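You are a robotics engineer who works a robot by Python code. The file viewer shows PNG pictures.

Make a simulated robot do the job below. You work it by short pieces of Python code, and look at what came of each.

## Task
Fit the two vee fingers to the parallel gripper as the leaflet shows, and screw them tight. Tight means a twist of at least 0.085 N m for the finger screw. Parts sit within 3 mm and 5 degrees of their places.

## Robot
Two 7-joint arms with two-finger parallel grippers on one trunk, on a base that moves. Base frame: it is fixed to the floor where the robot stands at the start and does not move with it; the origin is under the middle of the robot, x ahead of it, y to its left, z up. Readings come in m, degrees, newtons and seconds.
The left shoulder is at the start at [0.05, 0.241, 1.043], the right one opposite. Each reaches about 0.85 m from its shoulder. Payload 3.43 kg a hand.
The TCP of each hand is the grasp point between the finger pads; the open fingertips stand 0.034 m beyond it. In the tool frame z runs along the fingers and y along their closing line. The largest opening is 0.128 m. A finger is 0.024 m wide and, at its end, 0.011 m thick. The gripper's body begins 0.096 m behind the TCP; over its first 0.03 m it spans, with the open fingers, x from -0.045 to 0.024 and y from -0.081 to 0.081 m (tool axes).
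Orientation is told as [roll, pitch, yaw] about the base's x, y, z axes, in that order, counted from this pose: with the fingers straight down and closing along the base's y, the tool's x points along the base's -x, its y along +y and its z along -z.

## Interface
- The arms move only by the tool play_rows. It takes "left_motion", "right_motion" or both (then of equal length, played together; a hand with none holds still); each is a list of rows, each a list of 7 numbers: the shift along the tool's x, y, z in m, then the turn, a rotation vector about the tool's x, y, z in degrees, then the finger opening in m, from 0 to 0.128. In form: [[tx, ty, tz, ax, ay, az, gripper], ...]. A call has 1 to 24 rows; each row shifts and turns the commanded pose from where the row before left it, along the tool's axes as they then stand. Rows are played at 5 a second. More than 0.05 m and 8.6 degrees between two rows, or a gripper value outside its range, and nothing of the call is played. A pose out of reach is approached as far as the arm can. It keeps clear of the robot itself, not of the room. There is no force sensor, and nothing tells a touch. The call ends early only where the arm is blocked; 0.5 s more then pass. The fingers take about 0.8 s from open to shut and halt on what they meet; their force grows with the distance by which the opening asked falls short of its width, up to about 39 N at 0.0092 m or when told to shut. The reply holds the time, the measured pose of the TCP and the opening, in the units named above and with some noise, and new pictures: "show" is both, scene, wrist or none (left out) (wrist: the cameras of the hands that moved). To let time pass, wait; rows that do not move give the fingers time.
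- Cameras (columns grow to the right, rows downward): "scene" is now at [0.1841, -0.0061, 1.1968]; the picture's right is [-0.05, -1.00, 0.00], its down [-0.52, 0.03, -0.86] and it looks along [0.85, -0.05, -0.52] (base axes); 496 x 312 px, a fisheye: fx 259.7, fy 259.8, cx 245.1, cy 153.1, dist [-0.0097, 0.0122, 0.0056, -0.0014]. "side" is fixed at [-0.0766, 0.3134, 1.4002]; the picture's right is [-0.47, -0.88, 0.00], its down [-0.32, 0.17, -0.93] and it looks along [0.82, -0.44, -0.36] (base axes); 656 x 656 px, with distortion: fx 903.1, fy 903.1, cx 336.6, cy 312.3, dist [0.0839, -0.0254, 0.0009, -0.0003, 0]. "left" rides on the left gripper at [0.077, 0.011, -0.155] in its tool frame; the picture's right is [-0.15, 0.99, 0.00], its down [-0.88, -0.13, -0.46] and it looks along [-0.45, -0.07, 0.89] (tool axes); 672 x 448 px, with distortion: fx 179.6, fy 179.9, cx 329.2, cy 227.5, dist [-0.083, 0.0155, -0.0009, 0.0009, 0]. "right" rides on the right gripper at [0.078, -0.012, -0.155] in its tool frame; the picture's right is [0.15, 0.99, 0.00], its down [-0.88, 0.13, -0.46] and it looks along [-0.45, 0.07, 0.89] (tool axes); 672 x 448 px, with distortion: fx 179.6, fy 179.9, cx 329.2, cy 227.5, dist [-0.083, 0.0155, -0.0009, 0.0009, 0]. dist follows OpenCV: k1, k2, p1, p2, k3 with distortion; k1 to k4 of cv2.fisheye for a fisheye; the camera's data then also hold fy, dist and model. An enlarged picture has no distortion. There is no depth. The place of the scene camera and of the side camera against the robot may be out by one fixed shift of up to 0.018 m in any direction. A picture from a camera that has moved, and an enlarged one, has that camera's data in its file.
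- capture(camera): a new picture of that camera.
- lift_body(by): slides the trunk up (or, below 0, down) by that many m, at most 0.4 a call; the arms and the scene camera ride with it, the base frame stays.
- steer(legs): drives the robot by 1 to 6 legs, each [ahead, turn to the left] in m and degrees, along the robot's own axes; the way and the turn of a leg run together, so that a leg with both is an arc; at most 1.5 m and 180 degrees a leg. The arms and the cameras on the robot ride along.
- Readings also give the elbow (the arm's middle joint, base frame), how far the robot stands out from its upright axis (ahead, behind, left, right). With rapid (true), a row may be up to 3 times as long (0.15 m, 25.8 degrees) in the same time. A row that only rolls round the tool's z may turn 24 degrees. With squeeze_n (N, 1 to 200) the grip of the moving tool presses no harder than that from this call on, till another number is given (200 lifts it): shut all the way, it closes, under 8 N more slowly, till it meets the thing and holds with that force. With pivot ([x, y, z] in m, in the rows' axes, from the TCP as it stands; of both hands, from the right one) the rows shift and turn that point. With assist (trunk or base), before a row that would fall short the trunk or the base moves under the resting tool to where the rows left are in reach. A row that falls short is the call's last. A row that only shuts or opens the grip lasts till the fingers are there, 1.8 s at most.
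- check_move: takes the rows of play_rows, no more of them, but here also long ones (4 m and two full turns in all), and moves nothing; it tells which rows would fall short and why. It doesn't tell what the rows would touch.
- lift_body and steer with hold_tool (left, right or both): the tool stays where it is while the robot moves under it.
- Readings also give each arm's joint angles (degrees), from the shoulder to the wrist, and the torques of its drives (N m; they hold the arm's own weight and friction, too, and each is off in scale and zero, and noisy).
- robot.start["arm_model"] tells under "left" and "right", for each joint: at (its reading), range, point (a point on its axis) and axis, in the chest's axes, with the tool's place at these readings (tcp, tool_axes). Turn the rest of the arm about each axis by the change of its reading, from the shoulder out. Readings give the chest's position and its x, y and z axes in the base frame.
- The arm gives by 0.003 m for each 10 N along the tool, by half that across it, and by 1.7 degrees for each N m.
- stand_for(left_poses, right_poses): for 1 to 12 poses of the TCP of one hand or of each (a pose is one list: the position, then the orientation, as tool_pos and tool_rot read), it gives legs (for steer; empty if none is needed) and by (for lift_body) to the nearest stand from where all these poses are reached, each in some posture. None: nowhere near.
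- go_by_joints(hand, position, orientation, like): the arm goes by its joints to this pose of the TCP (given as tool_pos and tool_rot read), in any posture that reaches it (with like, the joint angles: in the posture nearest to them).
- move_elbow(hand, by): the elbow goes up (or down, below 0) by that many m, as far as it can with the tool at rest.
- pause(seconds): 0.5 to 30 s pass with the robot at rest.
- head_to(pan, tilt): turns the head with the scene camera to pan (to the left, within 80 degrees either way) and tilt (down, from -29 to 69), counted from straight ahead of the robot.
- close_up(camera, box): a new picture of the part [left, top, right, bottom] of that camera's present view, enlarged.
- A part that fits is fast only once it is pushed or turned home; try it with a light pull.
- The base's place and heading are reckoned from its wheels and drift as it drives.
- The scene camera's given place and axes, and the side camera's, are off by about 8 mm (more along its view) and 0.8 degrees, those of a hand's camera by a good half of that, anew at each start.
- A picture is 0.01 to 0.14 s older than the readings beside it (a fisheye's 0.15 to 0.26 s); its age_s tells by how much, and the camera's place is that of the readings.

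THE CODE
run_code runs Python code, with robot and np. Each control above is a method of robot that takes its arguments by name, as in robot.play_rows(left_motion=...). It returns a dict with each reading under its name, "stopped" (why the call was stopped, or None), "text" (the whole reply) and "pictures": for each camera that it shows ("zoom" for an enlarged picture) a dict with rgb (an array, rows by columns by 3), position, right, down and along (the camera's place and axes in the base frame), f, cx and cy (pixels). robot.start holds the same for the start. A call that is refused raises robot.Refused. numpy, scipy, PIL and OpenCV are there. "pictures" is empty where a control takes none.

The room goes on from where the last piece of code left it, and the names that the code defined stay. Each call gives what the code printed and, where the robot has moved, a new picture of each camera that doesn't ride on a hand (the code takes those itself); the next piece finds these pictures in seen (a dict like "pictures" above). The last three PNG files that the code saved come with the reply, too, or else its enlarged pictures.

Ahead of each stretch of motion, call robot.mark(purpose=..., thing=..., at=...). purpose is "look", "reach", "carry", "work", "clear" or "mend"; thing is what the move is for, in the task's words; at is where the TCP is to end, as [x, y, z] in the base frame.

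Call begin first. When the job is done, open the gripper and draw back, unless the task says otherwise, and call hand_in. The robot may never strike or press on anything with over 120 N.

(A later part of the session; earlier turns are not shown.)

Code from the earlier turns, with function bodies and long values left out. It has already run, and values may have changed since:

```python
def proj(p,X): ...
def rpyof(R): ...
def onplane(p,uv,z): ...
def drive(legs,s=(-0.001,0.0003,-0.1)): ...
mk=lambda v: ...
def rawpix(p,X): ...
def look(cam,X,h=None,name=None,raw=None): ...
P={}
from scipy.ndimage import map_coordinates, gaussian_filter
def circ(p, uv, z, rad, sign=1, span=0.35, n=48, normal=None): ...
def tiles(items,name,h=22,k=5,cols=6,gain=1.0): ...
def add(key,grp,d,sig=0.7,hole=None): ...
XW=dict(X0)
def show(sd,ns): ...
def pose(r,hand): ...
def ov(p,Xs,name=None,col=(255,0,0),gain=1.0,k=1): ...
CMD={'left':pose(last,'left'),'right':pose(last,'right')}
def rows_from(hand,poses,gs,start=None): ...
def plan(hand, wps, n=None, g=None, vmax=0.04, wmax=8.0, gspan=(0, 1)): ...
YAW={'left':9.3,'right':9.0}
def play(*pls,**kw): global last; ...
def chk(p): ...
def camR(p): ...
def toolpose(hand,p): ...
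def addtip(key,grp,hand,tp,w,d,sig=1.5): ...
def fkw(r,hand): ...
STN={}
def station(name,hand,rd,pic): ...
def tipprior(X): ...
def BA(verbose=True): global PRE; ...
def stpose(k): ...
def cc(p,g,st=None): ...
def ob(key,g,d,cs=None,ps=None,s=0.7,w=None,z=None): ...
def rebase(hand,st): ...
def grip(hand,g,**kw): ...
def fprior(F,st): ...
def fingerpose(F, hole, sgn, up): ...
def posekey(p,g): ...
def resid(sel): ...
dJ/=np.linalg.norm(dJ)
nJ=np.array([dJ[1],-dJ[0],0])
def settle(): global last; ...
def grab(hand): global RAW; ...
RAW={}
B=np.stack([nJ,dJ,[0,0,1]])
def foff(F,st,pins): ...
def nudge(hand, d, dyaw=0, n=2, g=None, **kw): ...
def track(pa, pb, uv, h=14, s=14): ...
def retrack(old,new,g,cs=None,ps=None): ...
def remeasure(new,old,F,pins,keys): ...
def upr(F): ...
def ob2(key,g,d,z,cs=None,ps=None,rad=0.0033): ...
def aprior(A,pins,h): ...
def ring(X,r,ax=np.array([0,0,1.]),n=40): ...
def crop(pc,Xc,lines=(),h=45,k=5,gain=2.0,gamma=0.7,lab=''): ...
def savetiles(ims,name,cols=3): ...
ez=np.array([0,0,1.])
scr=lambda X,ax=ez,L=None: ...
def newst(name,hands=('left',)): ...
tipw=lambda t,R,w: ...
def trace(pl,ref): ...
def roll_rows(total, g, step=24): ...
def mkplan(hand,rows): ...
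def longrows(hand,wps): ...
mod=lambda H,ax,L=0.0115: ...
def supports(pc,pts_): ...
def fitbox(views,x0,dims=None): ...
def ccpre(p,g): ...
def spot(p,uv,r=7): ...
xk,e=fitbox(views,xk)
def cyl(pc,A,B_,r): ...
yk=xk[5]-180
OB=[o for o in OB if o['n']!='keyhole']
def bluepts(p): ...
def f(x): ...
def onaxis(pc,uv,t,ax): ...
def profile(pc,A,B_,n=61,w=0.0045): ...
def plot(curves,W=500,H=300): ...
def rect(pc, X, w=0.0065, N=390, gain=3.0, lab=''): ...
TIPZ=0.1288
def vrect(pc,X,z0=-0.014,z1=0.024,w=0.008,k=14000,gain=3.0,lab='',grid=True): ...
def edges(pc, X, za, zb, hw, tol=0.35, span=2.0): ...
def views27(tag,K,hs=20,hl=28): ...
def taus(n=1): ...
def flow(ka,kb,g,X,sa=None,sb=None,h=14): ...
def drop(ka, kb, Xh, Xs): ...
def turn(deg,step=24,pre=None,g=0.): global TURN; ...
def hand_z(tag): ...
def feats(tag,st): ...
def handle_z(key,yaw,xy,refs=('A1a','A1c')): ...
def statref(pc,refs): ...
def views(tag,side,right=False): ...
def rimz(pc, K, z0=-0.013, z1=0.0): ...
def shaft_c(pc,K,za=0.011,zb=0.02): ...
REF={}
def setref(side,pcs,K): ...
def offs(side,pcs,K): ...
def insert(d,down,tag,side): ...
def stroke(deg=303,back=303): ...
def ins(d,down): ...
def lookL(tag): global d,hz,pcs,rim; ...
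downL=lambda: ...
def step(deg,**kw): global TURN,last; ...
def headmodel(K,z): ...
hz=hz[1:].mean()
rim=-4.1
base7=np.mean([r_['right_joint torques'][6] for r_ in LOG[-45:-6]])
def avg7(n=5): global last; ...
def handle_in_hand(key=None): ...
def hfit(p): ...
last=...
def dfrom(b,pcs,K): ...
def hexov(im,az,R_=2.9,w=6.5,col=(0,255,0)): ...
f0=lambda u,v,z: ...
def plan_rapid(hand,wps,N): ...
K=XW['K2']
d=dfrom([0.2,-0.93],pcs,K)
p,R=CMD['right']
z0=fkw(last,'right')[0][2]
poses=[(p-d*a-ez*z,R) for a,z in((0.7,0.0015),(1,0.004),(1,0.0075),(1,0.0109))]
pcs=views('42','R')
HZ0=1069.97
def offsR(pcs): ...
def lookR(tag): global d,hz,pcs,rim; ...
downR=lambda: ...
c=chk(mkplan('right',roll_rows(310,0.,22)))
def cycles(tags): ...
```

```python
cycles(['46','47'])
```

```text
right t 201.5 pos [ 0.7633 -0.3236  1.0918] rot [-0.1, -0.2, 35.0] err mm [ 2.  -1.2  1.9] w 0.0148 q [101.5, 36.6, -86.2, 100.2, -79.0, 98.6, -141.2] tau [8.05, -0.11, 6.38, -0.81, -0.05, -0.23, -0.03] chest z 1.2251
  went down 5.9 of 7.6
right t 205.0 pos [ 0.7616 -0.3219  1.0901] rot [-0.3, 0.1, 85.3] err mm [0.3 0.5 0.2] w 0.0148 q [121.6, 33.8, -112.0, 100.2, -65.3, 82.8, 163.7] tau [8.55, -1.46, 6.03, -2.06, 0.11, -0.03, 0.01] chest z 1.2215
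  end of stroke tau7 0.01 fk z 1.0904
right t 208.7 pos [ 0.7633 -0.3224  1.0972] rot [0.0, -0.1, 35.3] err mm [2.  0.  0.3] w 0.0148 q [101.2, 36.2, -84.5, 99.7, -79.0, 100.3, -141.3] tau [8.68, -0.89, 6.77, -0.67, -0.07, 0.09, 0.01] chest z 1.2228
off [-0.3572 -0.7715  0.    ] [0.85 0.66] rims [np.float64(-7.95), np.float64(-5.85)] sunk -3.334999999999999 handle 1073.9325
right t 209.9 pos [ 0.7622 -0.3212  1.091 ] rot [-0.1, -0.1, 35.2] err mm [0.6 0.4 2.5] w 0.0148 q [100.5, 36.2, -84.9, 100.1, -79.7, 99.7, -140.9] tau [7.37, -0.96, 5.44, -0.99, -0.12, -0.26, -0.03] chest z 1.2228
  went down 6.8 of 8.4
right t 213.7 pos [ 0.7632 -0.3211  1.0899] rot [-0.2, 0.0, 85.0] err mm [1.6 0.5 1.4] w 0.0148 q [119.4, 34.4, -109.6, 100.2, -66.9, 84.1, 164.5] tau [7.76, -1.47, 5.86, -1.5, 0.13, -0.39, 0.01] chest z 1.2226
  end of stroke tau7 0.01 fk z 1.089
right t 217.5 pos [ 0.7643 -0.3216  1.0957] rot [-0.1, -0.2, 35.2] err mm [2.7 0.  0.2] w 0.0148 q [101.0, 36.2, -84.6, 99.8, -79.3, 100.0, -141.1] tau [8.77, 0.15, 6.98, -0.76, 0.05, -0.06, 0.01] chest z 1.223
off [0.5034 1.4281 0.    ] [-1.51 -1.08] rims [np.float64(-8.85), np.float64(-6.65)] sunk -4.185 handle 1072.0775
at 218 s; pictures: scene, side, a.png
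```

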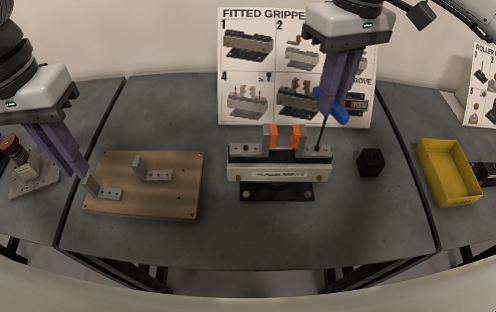

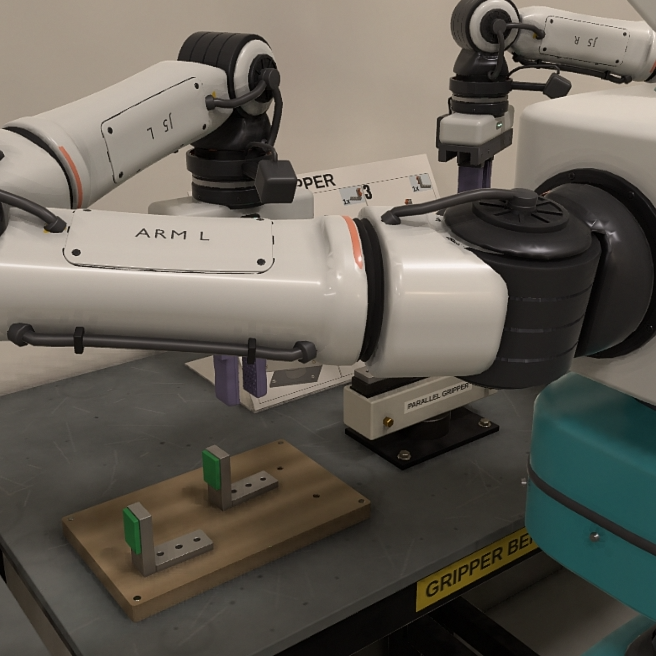

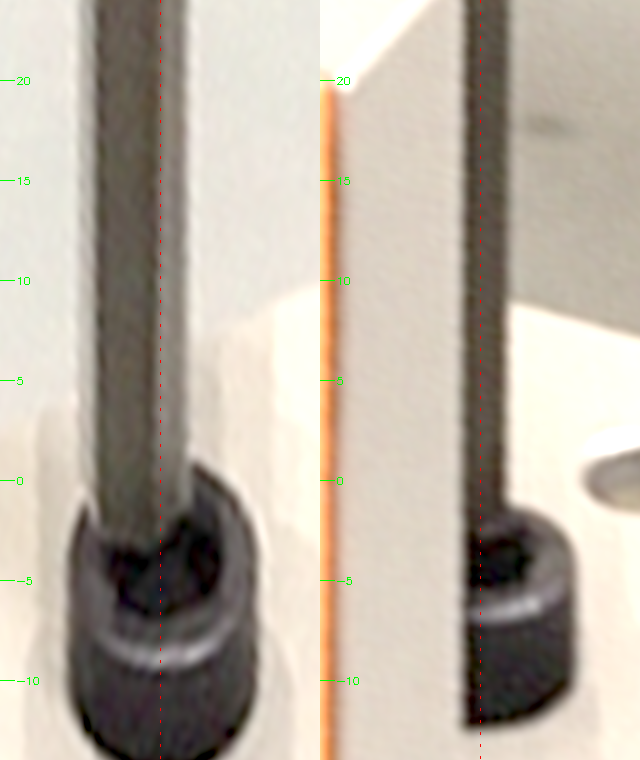

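```python
if ins(d,downR()):
    yA=YAW['right']; t7,w=step(130,squeeze_n=15); hist=[t7-base7]
    while last['right_joint angles'][6]<150 and not last['stopped'] and hist[-1]<0.235:
        t7,w=step(20); hist.append(t7-base7)
    print('turned',yA-YAW['right']); avg7(4)
```

```text
right t 218.7 pos [ 0.7625 -0.3221  1.0899] rot [-0.1, -0.3, 35.3] err mm [1.2 1.  1.8] w 0.0148 q [100.4, 36.6, -84.8, 100.6, -79.9, 99.4, -141.0] tau [7.41, -0.93, 5.26, -0.75, -0.1, -0.16, 0.0] chest z 1.223
  went down 5.7 of 7.4
yaw cmd -95.0 read -94.8 q7 -12.1 tau [-0.04, 0.39, 0.03] w 0.0154 
yaw cmd -115.0 read -114.7 q7 7.4 tau [-0.2, 0.71, 0.1] w 0.0154 
yaw cmd -135.0 read -134.4 q7 27.0 tau [-0.08, 0.47, 0.12] w 0.0154 
yaw cmd -155.0 read -154.5 q7 46.9 tau [0.15, 0.81, 0.19] w 0.0154 
yaw cmd -175.0 read -174.2 q7 66.3 tau [0.2, 0.29, 0.24] w 0.0154 
turned 210.00000000000009
[0.17, 0.14, 0.11, 0.12] mean over zero 0.145 [-0.2, 0.3, -174.6] 0.0154
at 225 s; pictures: scene, side
```

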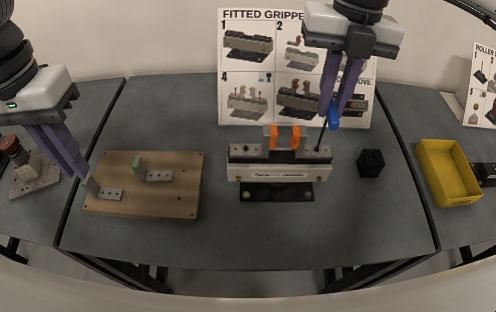

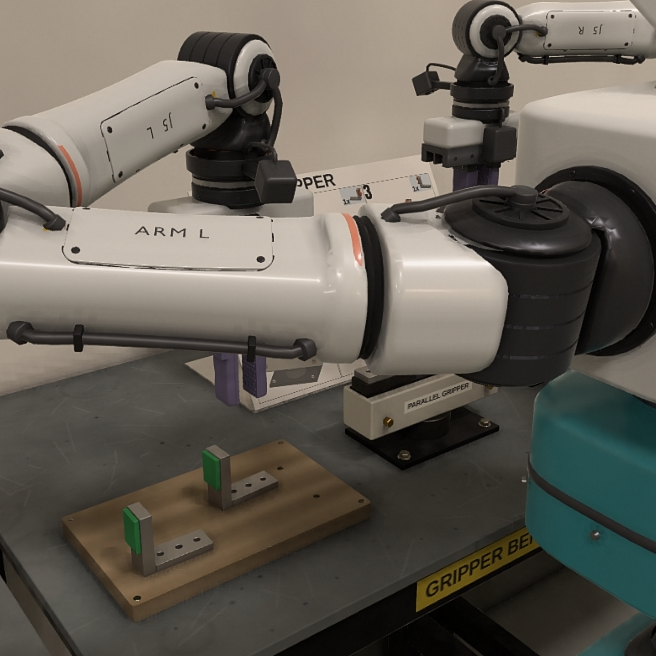

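```python
robot.mark(purpose='clear',thing='right finger screw',at=[float(x) for x in CMD['right'][0]+[0,0,0.012]])
play(mkplan('right',[[0,0,0,0,0,-12,0],[0,0,0,0,0,0,0],[0,0,-0.004,0,0,0,0],[0,0,-0.008,0,0,0,0]]),squeeze_n=200)
p0=CMD['right'][0]; y0=YAW['right']; KH=np.r_[xk[:2],0.900]
hov=KH+[0,0,TIPZ+0.008]-(np.r_[K[:2],0]-p0*[1,1,0])
robot.mark(purpose='carry',thing='hex key',at=[float(xk[0]),float(xk[1]),0.985])
pl=plan('right',[(p0-dJ*0.03+[0,0,0.008],y0+15),(np.r_[(p0*0.4+hov*0.6)[:2],p0[2]-0.002],y0+45),(hov+[0,0,0.012]+dJ*0.004,yk-3),(hov,yk)],vmax=0.03); trace(pl,p0); c=chk(pl); print(c)
if c.startswith('every'):
    play(pl); newst('48',('right','left'))
    P['s48']=look('scene',KH+[0,0,0.01],name='b.png'); P['l48']=look('left',KH+[0,0,0.01],raw=RAW['left'],name='c.png'); P['r48']=look('right',KH,h=80,raw=RAW['right'])
    pcs=[cc(P['s48'],'scene'),cc(P['l48'],'left','L26')]
    savetiles([vrect(pc,KH,z0=-0.01,z1=0.028,w=0.01,k=18000,gain=6) for pc in pcs],'a.png',2)
```

```text
right t 226.1 pos [ 0.7622 -0.3242  1.1008] rot [0.1, 0.2, -162.7] err mm [ 0.9 -1.1  0.7] w 0.0149 q [110.9, 36.3, -96.9, 99.9, -72.8, 92.6, 54.7] tau [8.89, -1.2, 7.0, -1.63, -0.03, -0.01, -0.01] chest z 1.2258
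[-0. -5.  2.] -160 [ -1. -19.   7.] -154 [  0. -35.   8.] -146 [  4. -53.   7.] -138 [ 10. -71.   4.] -130 [ 16. -89.   0.] -122 [  19. -105.   -4.] -114 [  23. -121.  -12.] -106 [  26. -136.  -23.] -98 [  29. -149.  -38.] -90 [  30. -159.  -53.] -84 [  30. -162.  -63.] -81 
every row is in reach
right t 228.9 pos [ 0.8183 -0.4801  1.0367] rot [-0.1, -0.4, -81.2] err mm [ 4.1 -1.  -0.1] w 0.0149 q [101.7, 56.2, -96.5, 96.2, -83.5, 92.7, -49.9] tau [8.35, -1.03, 7.16, -0.38, -0.05, -0.08, 0.0] chest z 1.221
at 229 s; pictures: scene, side, b.png, c.png, a.png
```

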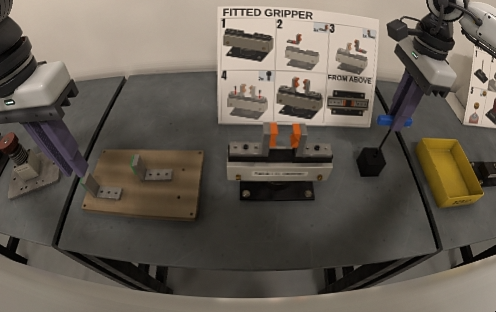

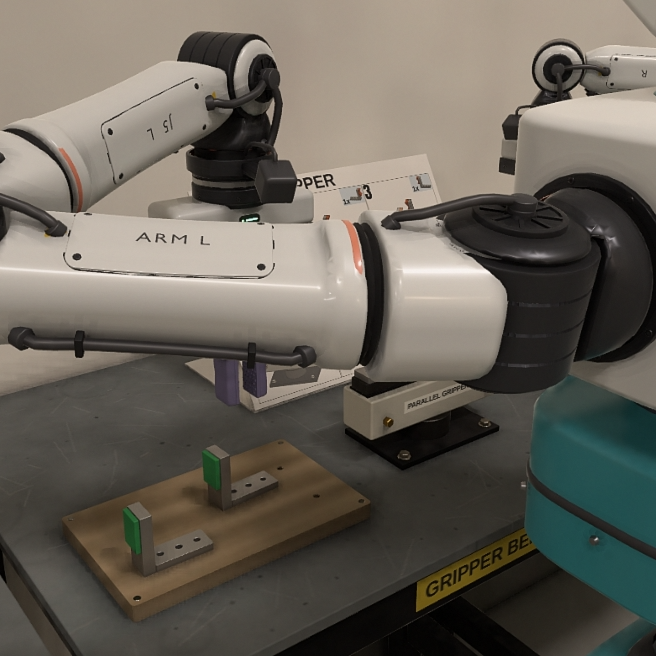

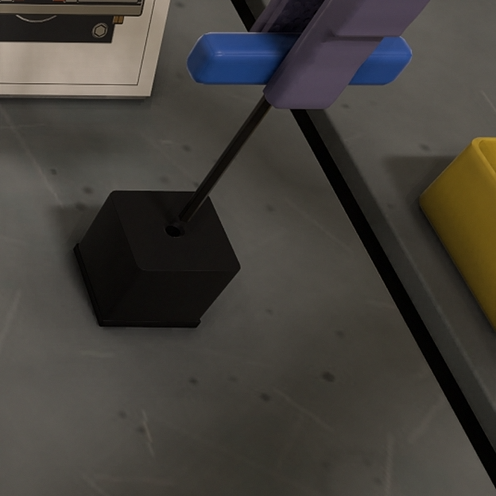

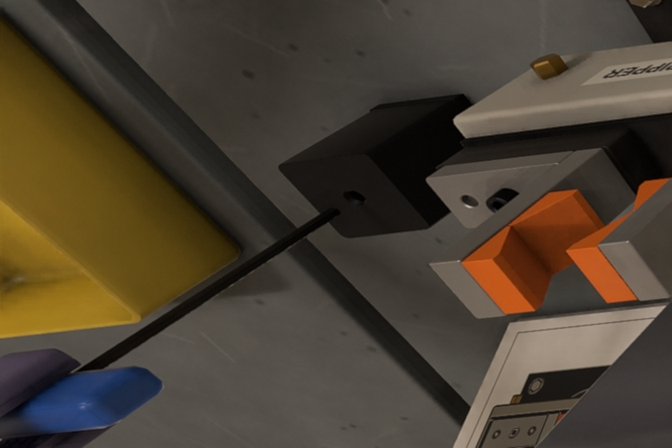

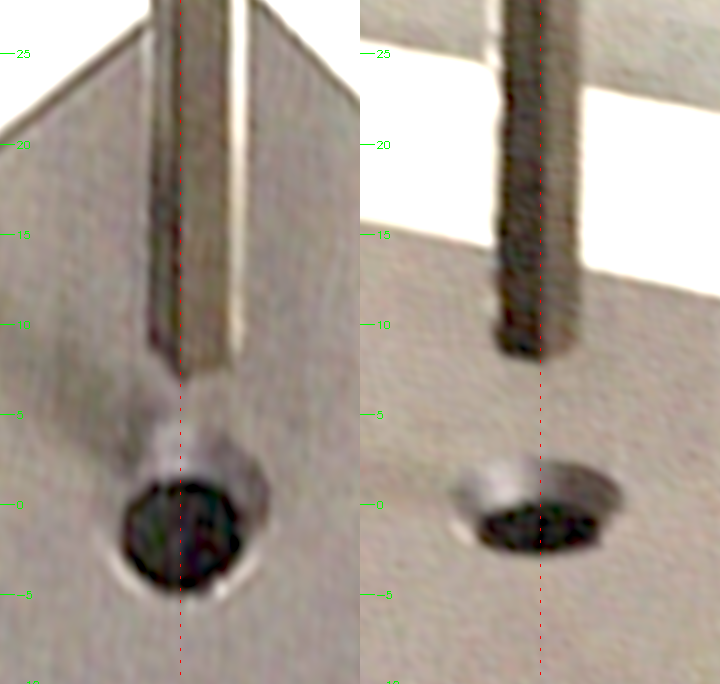

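```python
d1=dfrom([0.86,-0.25],pcs,KH); print('two views',d1*1000)
for n in('spA','spB','spC','spD','spE'):
    u=proj(cc(P['r48'],'right','R48'),XW[n])
    if 15<u[0]<655 and 15<u[1]<433: v_=spot(P['r48'],u,r=6); print(n,u.round(1),v_.round(1)); ob('r48','right',{n:v_},cs='R48',s=0.8)
used={o['cs'] for o in OB}|{o['ps'] for o in OB}|{'L26'}
for k in list(STN):
    if k not in used: del STN[k]
BA(False); t,R=stpose('R48'); print('tool axis at tip',(t+R@[0,0,TIPZ]-KH)*1000,rpyof(R),'fk',(fkw(last,'right')[0]-KH)*1000)
print(hfit(P['r48']),hfit(P['r25'])); print(bluepts(P['r48'])[:,1].min()-P['r48']['cy'],P['r48']['f'],bluepts(P['r25'])[:,1].min()-P['r25']['cy'],P['r25']['f'])
```

```text
two views [ 1.4267 -1.9462  0.    ]
spA [455.1 200.3] [452.7 200.4]
spB [476.7 219.2] [475.9 219.5]
spC [511.4 190.6] [512.7 191.6]
spD [194.8 278.3] [194.2 278.4]
spE [217.4 216.9] [216.8 217. ]
tool axis at tip [ 0.6874 -1.1894  8.2655] [  0.1111   0.1545 -81.238 ] fk [  1.4038  -1.2198 137.8097]
Traceback (most recent call last):
  File "code108", line 9, in <module>
    print(hfit(P['r48']),hfit(P['r25'])); print(bluepts(P['r48'])[:,1].min()-P['r48']['cy'],P['r48']['f'],bluepts(P['r25'])[:,1].min()-P['r25']['cy'],P['r25']['f'])
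          ~~~~^^^^^^^^^^
  File "code93", line 10, in hfit
    k=np.where(v>0.6*v.max())[0]; out.append((ys[k[0]]*1000,ys[k[-1]]*1000))
                                                 ~^^^
IndexError: index 0 is out of bounds for axis 0 with size 0
at 229 s; pictures: none, as the robot has not moved
```

```python
d=np.array([0.0011,-0.0016,0]); p,R=CMD['right']; z0=fkw(last,'right')[0][2]
poses=[(p-d*a-ez*z,R) for a,z in((0.8,0.002),(1,0.006),(1,0.012),(1,0.022),(1,0.035),(1,0.045),(1,0.050),(1,0.0528))]
play(dict(hand='right',rows=rows_from('right',poses,[0.]*8),end=poses[-1],yaw=YAW['right'],g=0.)); print('down',z0-fkw(last,'right')[0][2])
settle(); P['s49']=look('scene',KH+[0,0,0.04],name='a.png')
```

```text
right t 231.4 pos [ 0.8153 -0.4783  0.9861] rot [0.1, 0.0, -81.2] err mm [ 2.2 -0.8  2.1] w 0.0149 q [95.2, 56.8, -98.2, 97.2, -87.6, 85.7, -49.5] tau [7.17, -1.23, 6.32, -0.36, 0.09, -0.12, -0.01] chest z 1.2278
down 0.05277115422708789
at 232 s; pictures: scene, side, a.png
```

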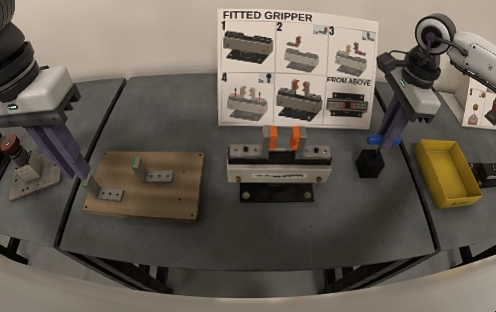

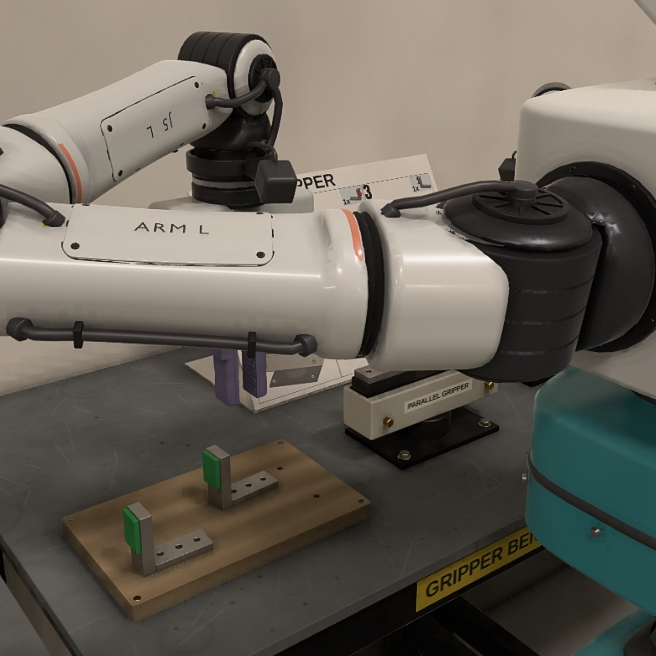

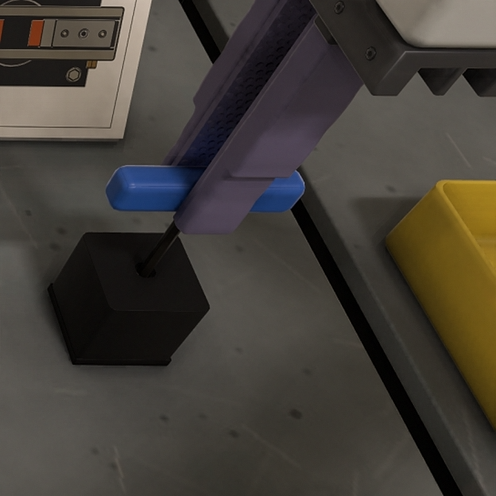

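```python
p0=CMD['right'][0]; y0=YAW['right']; end=p0-nJ*0.10+[0,0,0.14]
robot.mark(purpose='clear',thing='hex key',at=[float(x) for x in end])
grip('right',0.035)
pr=plan('right',[(p0+[0,0,0.045],y0),(end,y0)],g=0.128,vmax=0.035,gspan=(0.3,1))
n=len(pr['rows']); pl=dict(hand='left',rows=[[0.]*6+[float(g)] for g in np.linspace(0.016,0.128,n+1)[1:]],end=CMD['left'],yaw=YAW['left'],g=0.128)
c=robot.check_move(left_motion=pl['rows'],right_motion=pr['rows'])['text']; print(c)
if c.startswith('every'):
    play(pl,pr); settle(); grab('left')
    mid=(XW['hL']+XW['hR'])/2
    look('scene',mid+[0,0,0.015],h=66,name='a.png'); look('left',mid+[0,0,0.02]+dJ*0.01,h=50,raw=RAW['left'],name='b.png'); look('scene',KH+[0,0,0.03],name='c.png')
```

```text
right t 232.7 pos [ 0.8161 -0.4777  0.984 ] rot [0.0, 0.0, -81.2] err mm [ 3.  -0.2  0. ] w 0.0346 q [95.1, 56.8, -98.2, 97.2, -87.7, 85.6, -49.5] tau [8.08, -0.25, 7.19, -0.22, 0.02, -0.06, -0.01] chest z 1.2277
every row is in reach
left t 234.6 pos [0.5869 0.0505 1.0798] rot [0.0, 0.1, 8.6] err mm [-0.1 -1.7 -0.2] w 0.1276 q [98.6, 63.6, -80.3, 129.2, -75.6, 101.0, -113.2] tau [9.99, -0.72, 5.1, -1.36, -0.04, 0.0, 0.12] chest z 1.2273
right t 234.6 pos [ 0.7163 -0.4928  1.1234] rot [0.3, 0.0, -81.4] err mm [ 2.1 -0.7 -0.6] w 0.1283 q [111.5, 67.7, -89.3, 115.8, -73.6, 104.6, -39.3] tau [5.67, -3.24, 5.93, -1.45, 0.07, 0.09, -0.03] chest z 1.2273
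at 235 s; pictures: scene, side, a.png, b.png, c.png
```

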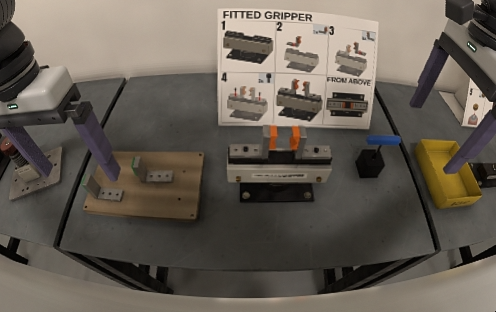

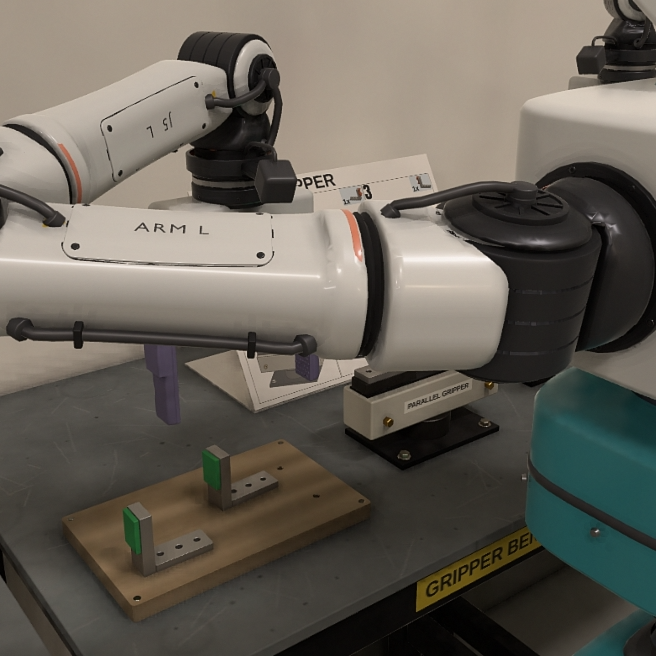

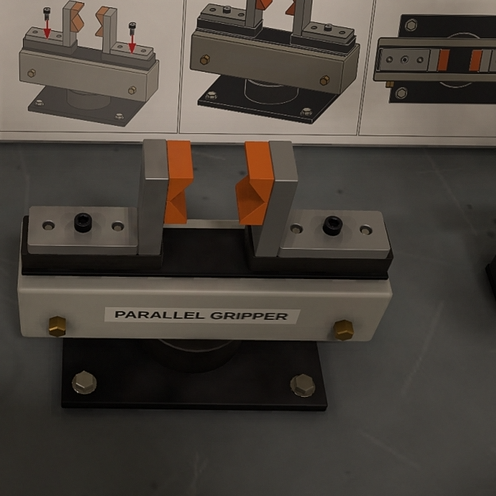

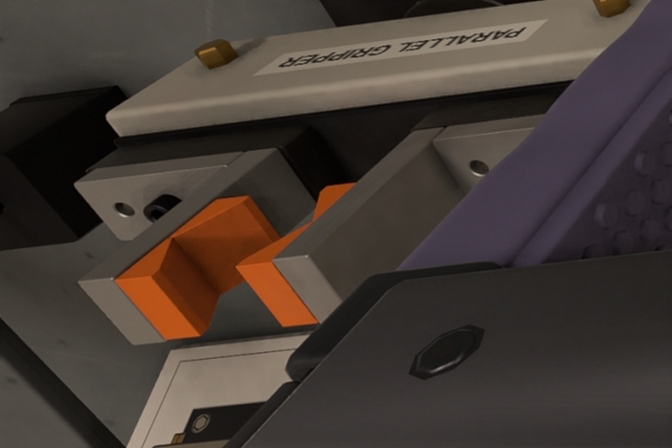

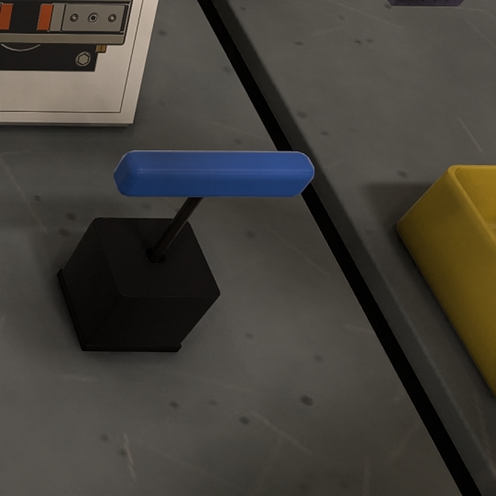

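```python
ims=[]
for Kx,refs,pins,r0 in((XW['K1'],('A1a','A1c'),('pL2','pL1'),-5.3),(K,('A2a','A2c'),('pR2','pR1'),-4.65)):
    p=look('scene',Kx); pc=cc(p,'scene')
    for n,pn in zip(refs,pins):
        u,_=circ(pc,proj(pc,XW[n]),XW[n][2],0.0032); print(n,'hole from pin mm',(B@(onplane(pc,u,XW[n][2])-XW[pn])*1000)[:2].round(1))
    pc=statref(pc,refs); print('head sunk',max(rimz(pc,Kx),key=lambda x:x[1])[0]-r0); ims.append(crop(pc,Kx-ez*0.008,h=110,k=3,gain=2))
savetiles(ims,'a.png',2)
```

```text
A1a hole from pin mm [ 0.1 -0.1]
A1c hole from pin mm [ 0.1 -0. ]
head sunk 4.5
A2a hole from pin mm [-0.3  0.1]
A2c hole from pin mm [-0.4  0. ]
head sunk 3.8000000000000003
at 235 s; pictures: a.png
```

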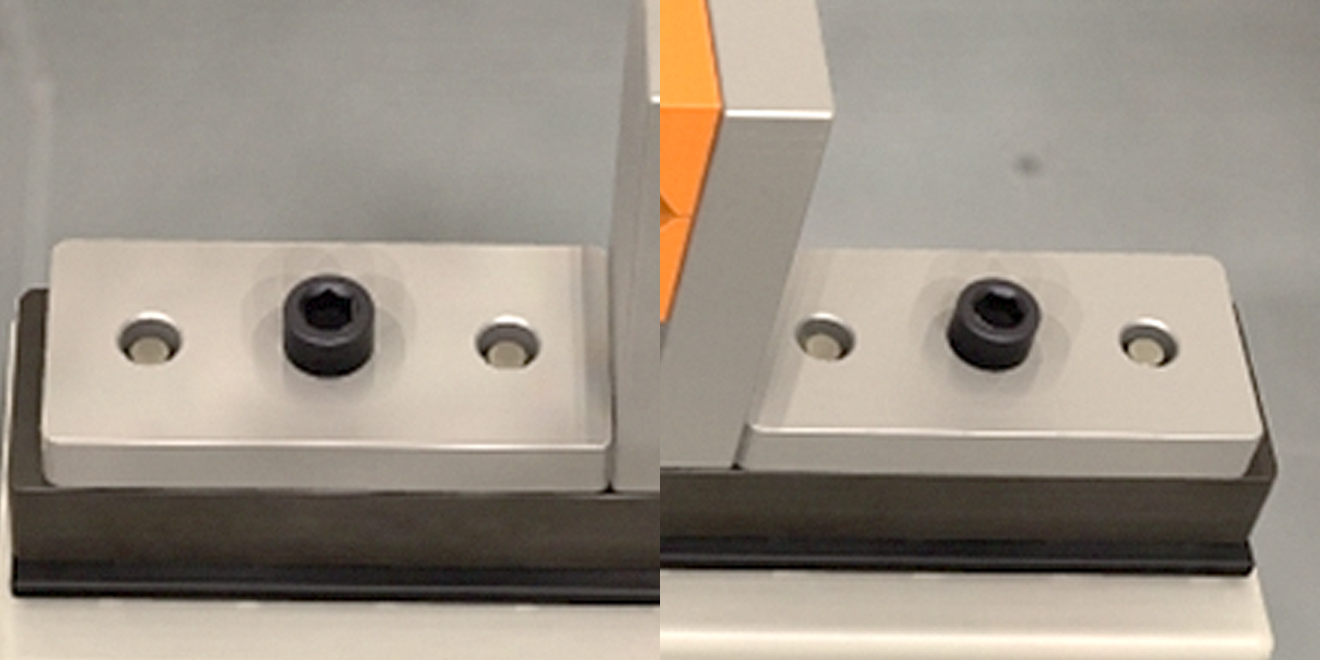

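```python
ims=[]
for Kx,refs,r0 in((XW['K1'],('A1a','A1c'),-5.3),(K,('A2a','A2c'),-4.65)):
    pc=statref(cc(look('scene',Kx),'scene'),refs); print(rimz(pc,Kx),'start rim',r0); ims.append(vrect(pc,Kx,z0=-0.02,z1=0.006,k=20000))
print('right screw, hand camera',rimz(statref(cc(look('left',K,raw=RAW['left']),'left','L26'),('A2c',)),K),'start rim -2.48')
savetiles(ims,'a.png',2)
```

```text
[(np.float64(-9.9), 33), (np.float64(-0.8), 43)] start rim -5.3
[(np.float64(-9.0), 36), (np.float64(-7.65), 22), (np.float64(-0.85), 49)] start rim -4.65
right screw, hand camera [(np.float64(-6.85), 38), (np.float64(-2.15), 41), (np.float64(-0.75), 97)] start rim -2.48
at 235 s; pictures: a.png
```

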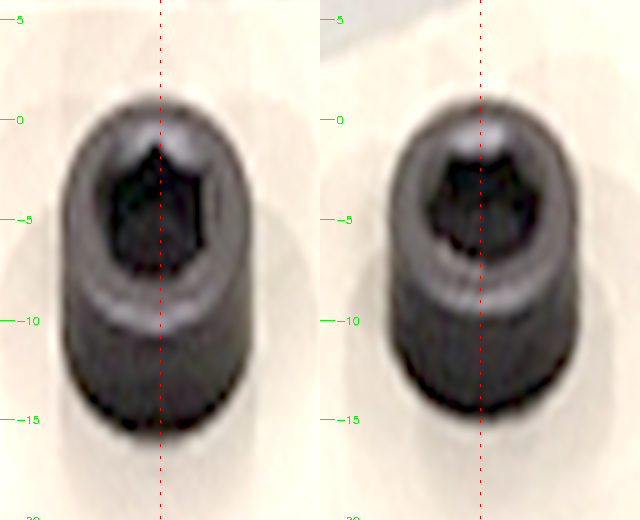

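Request:
hand_in()

```text
Handed in.
```

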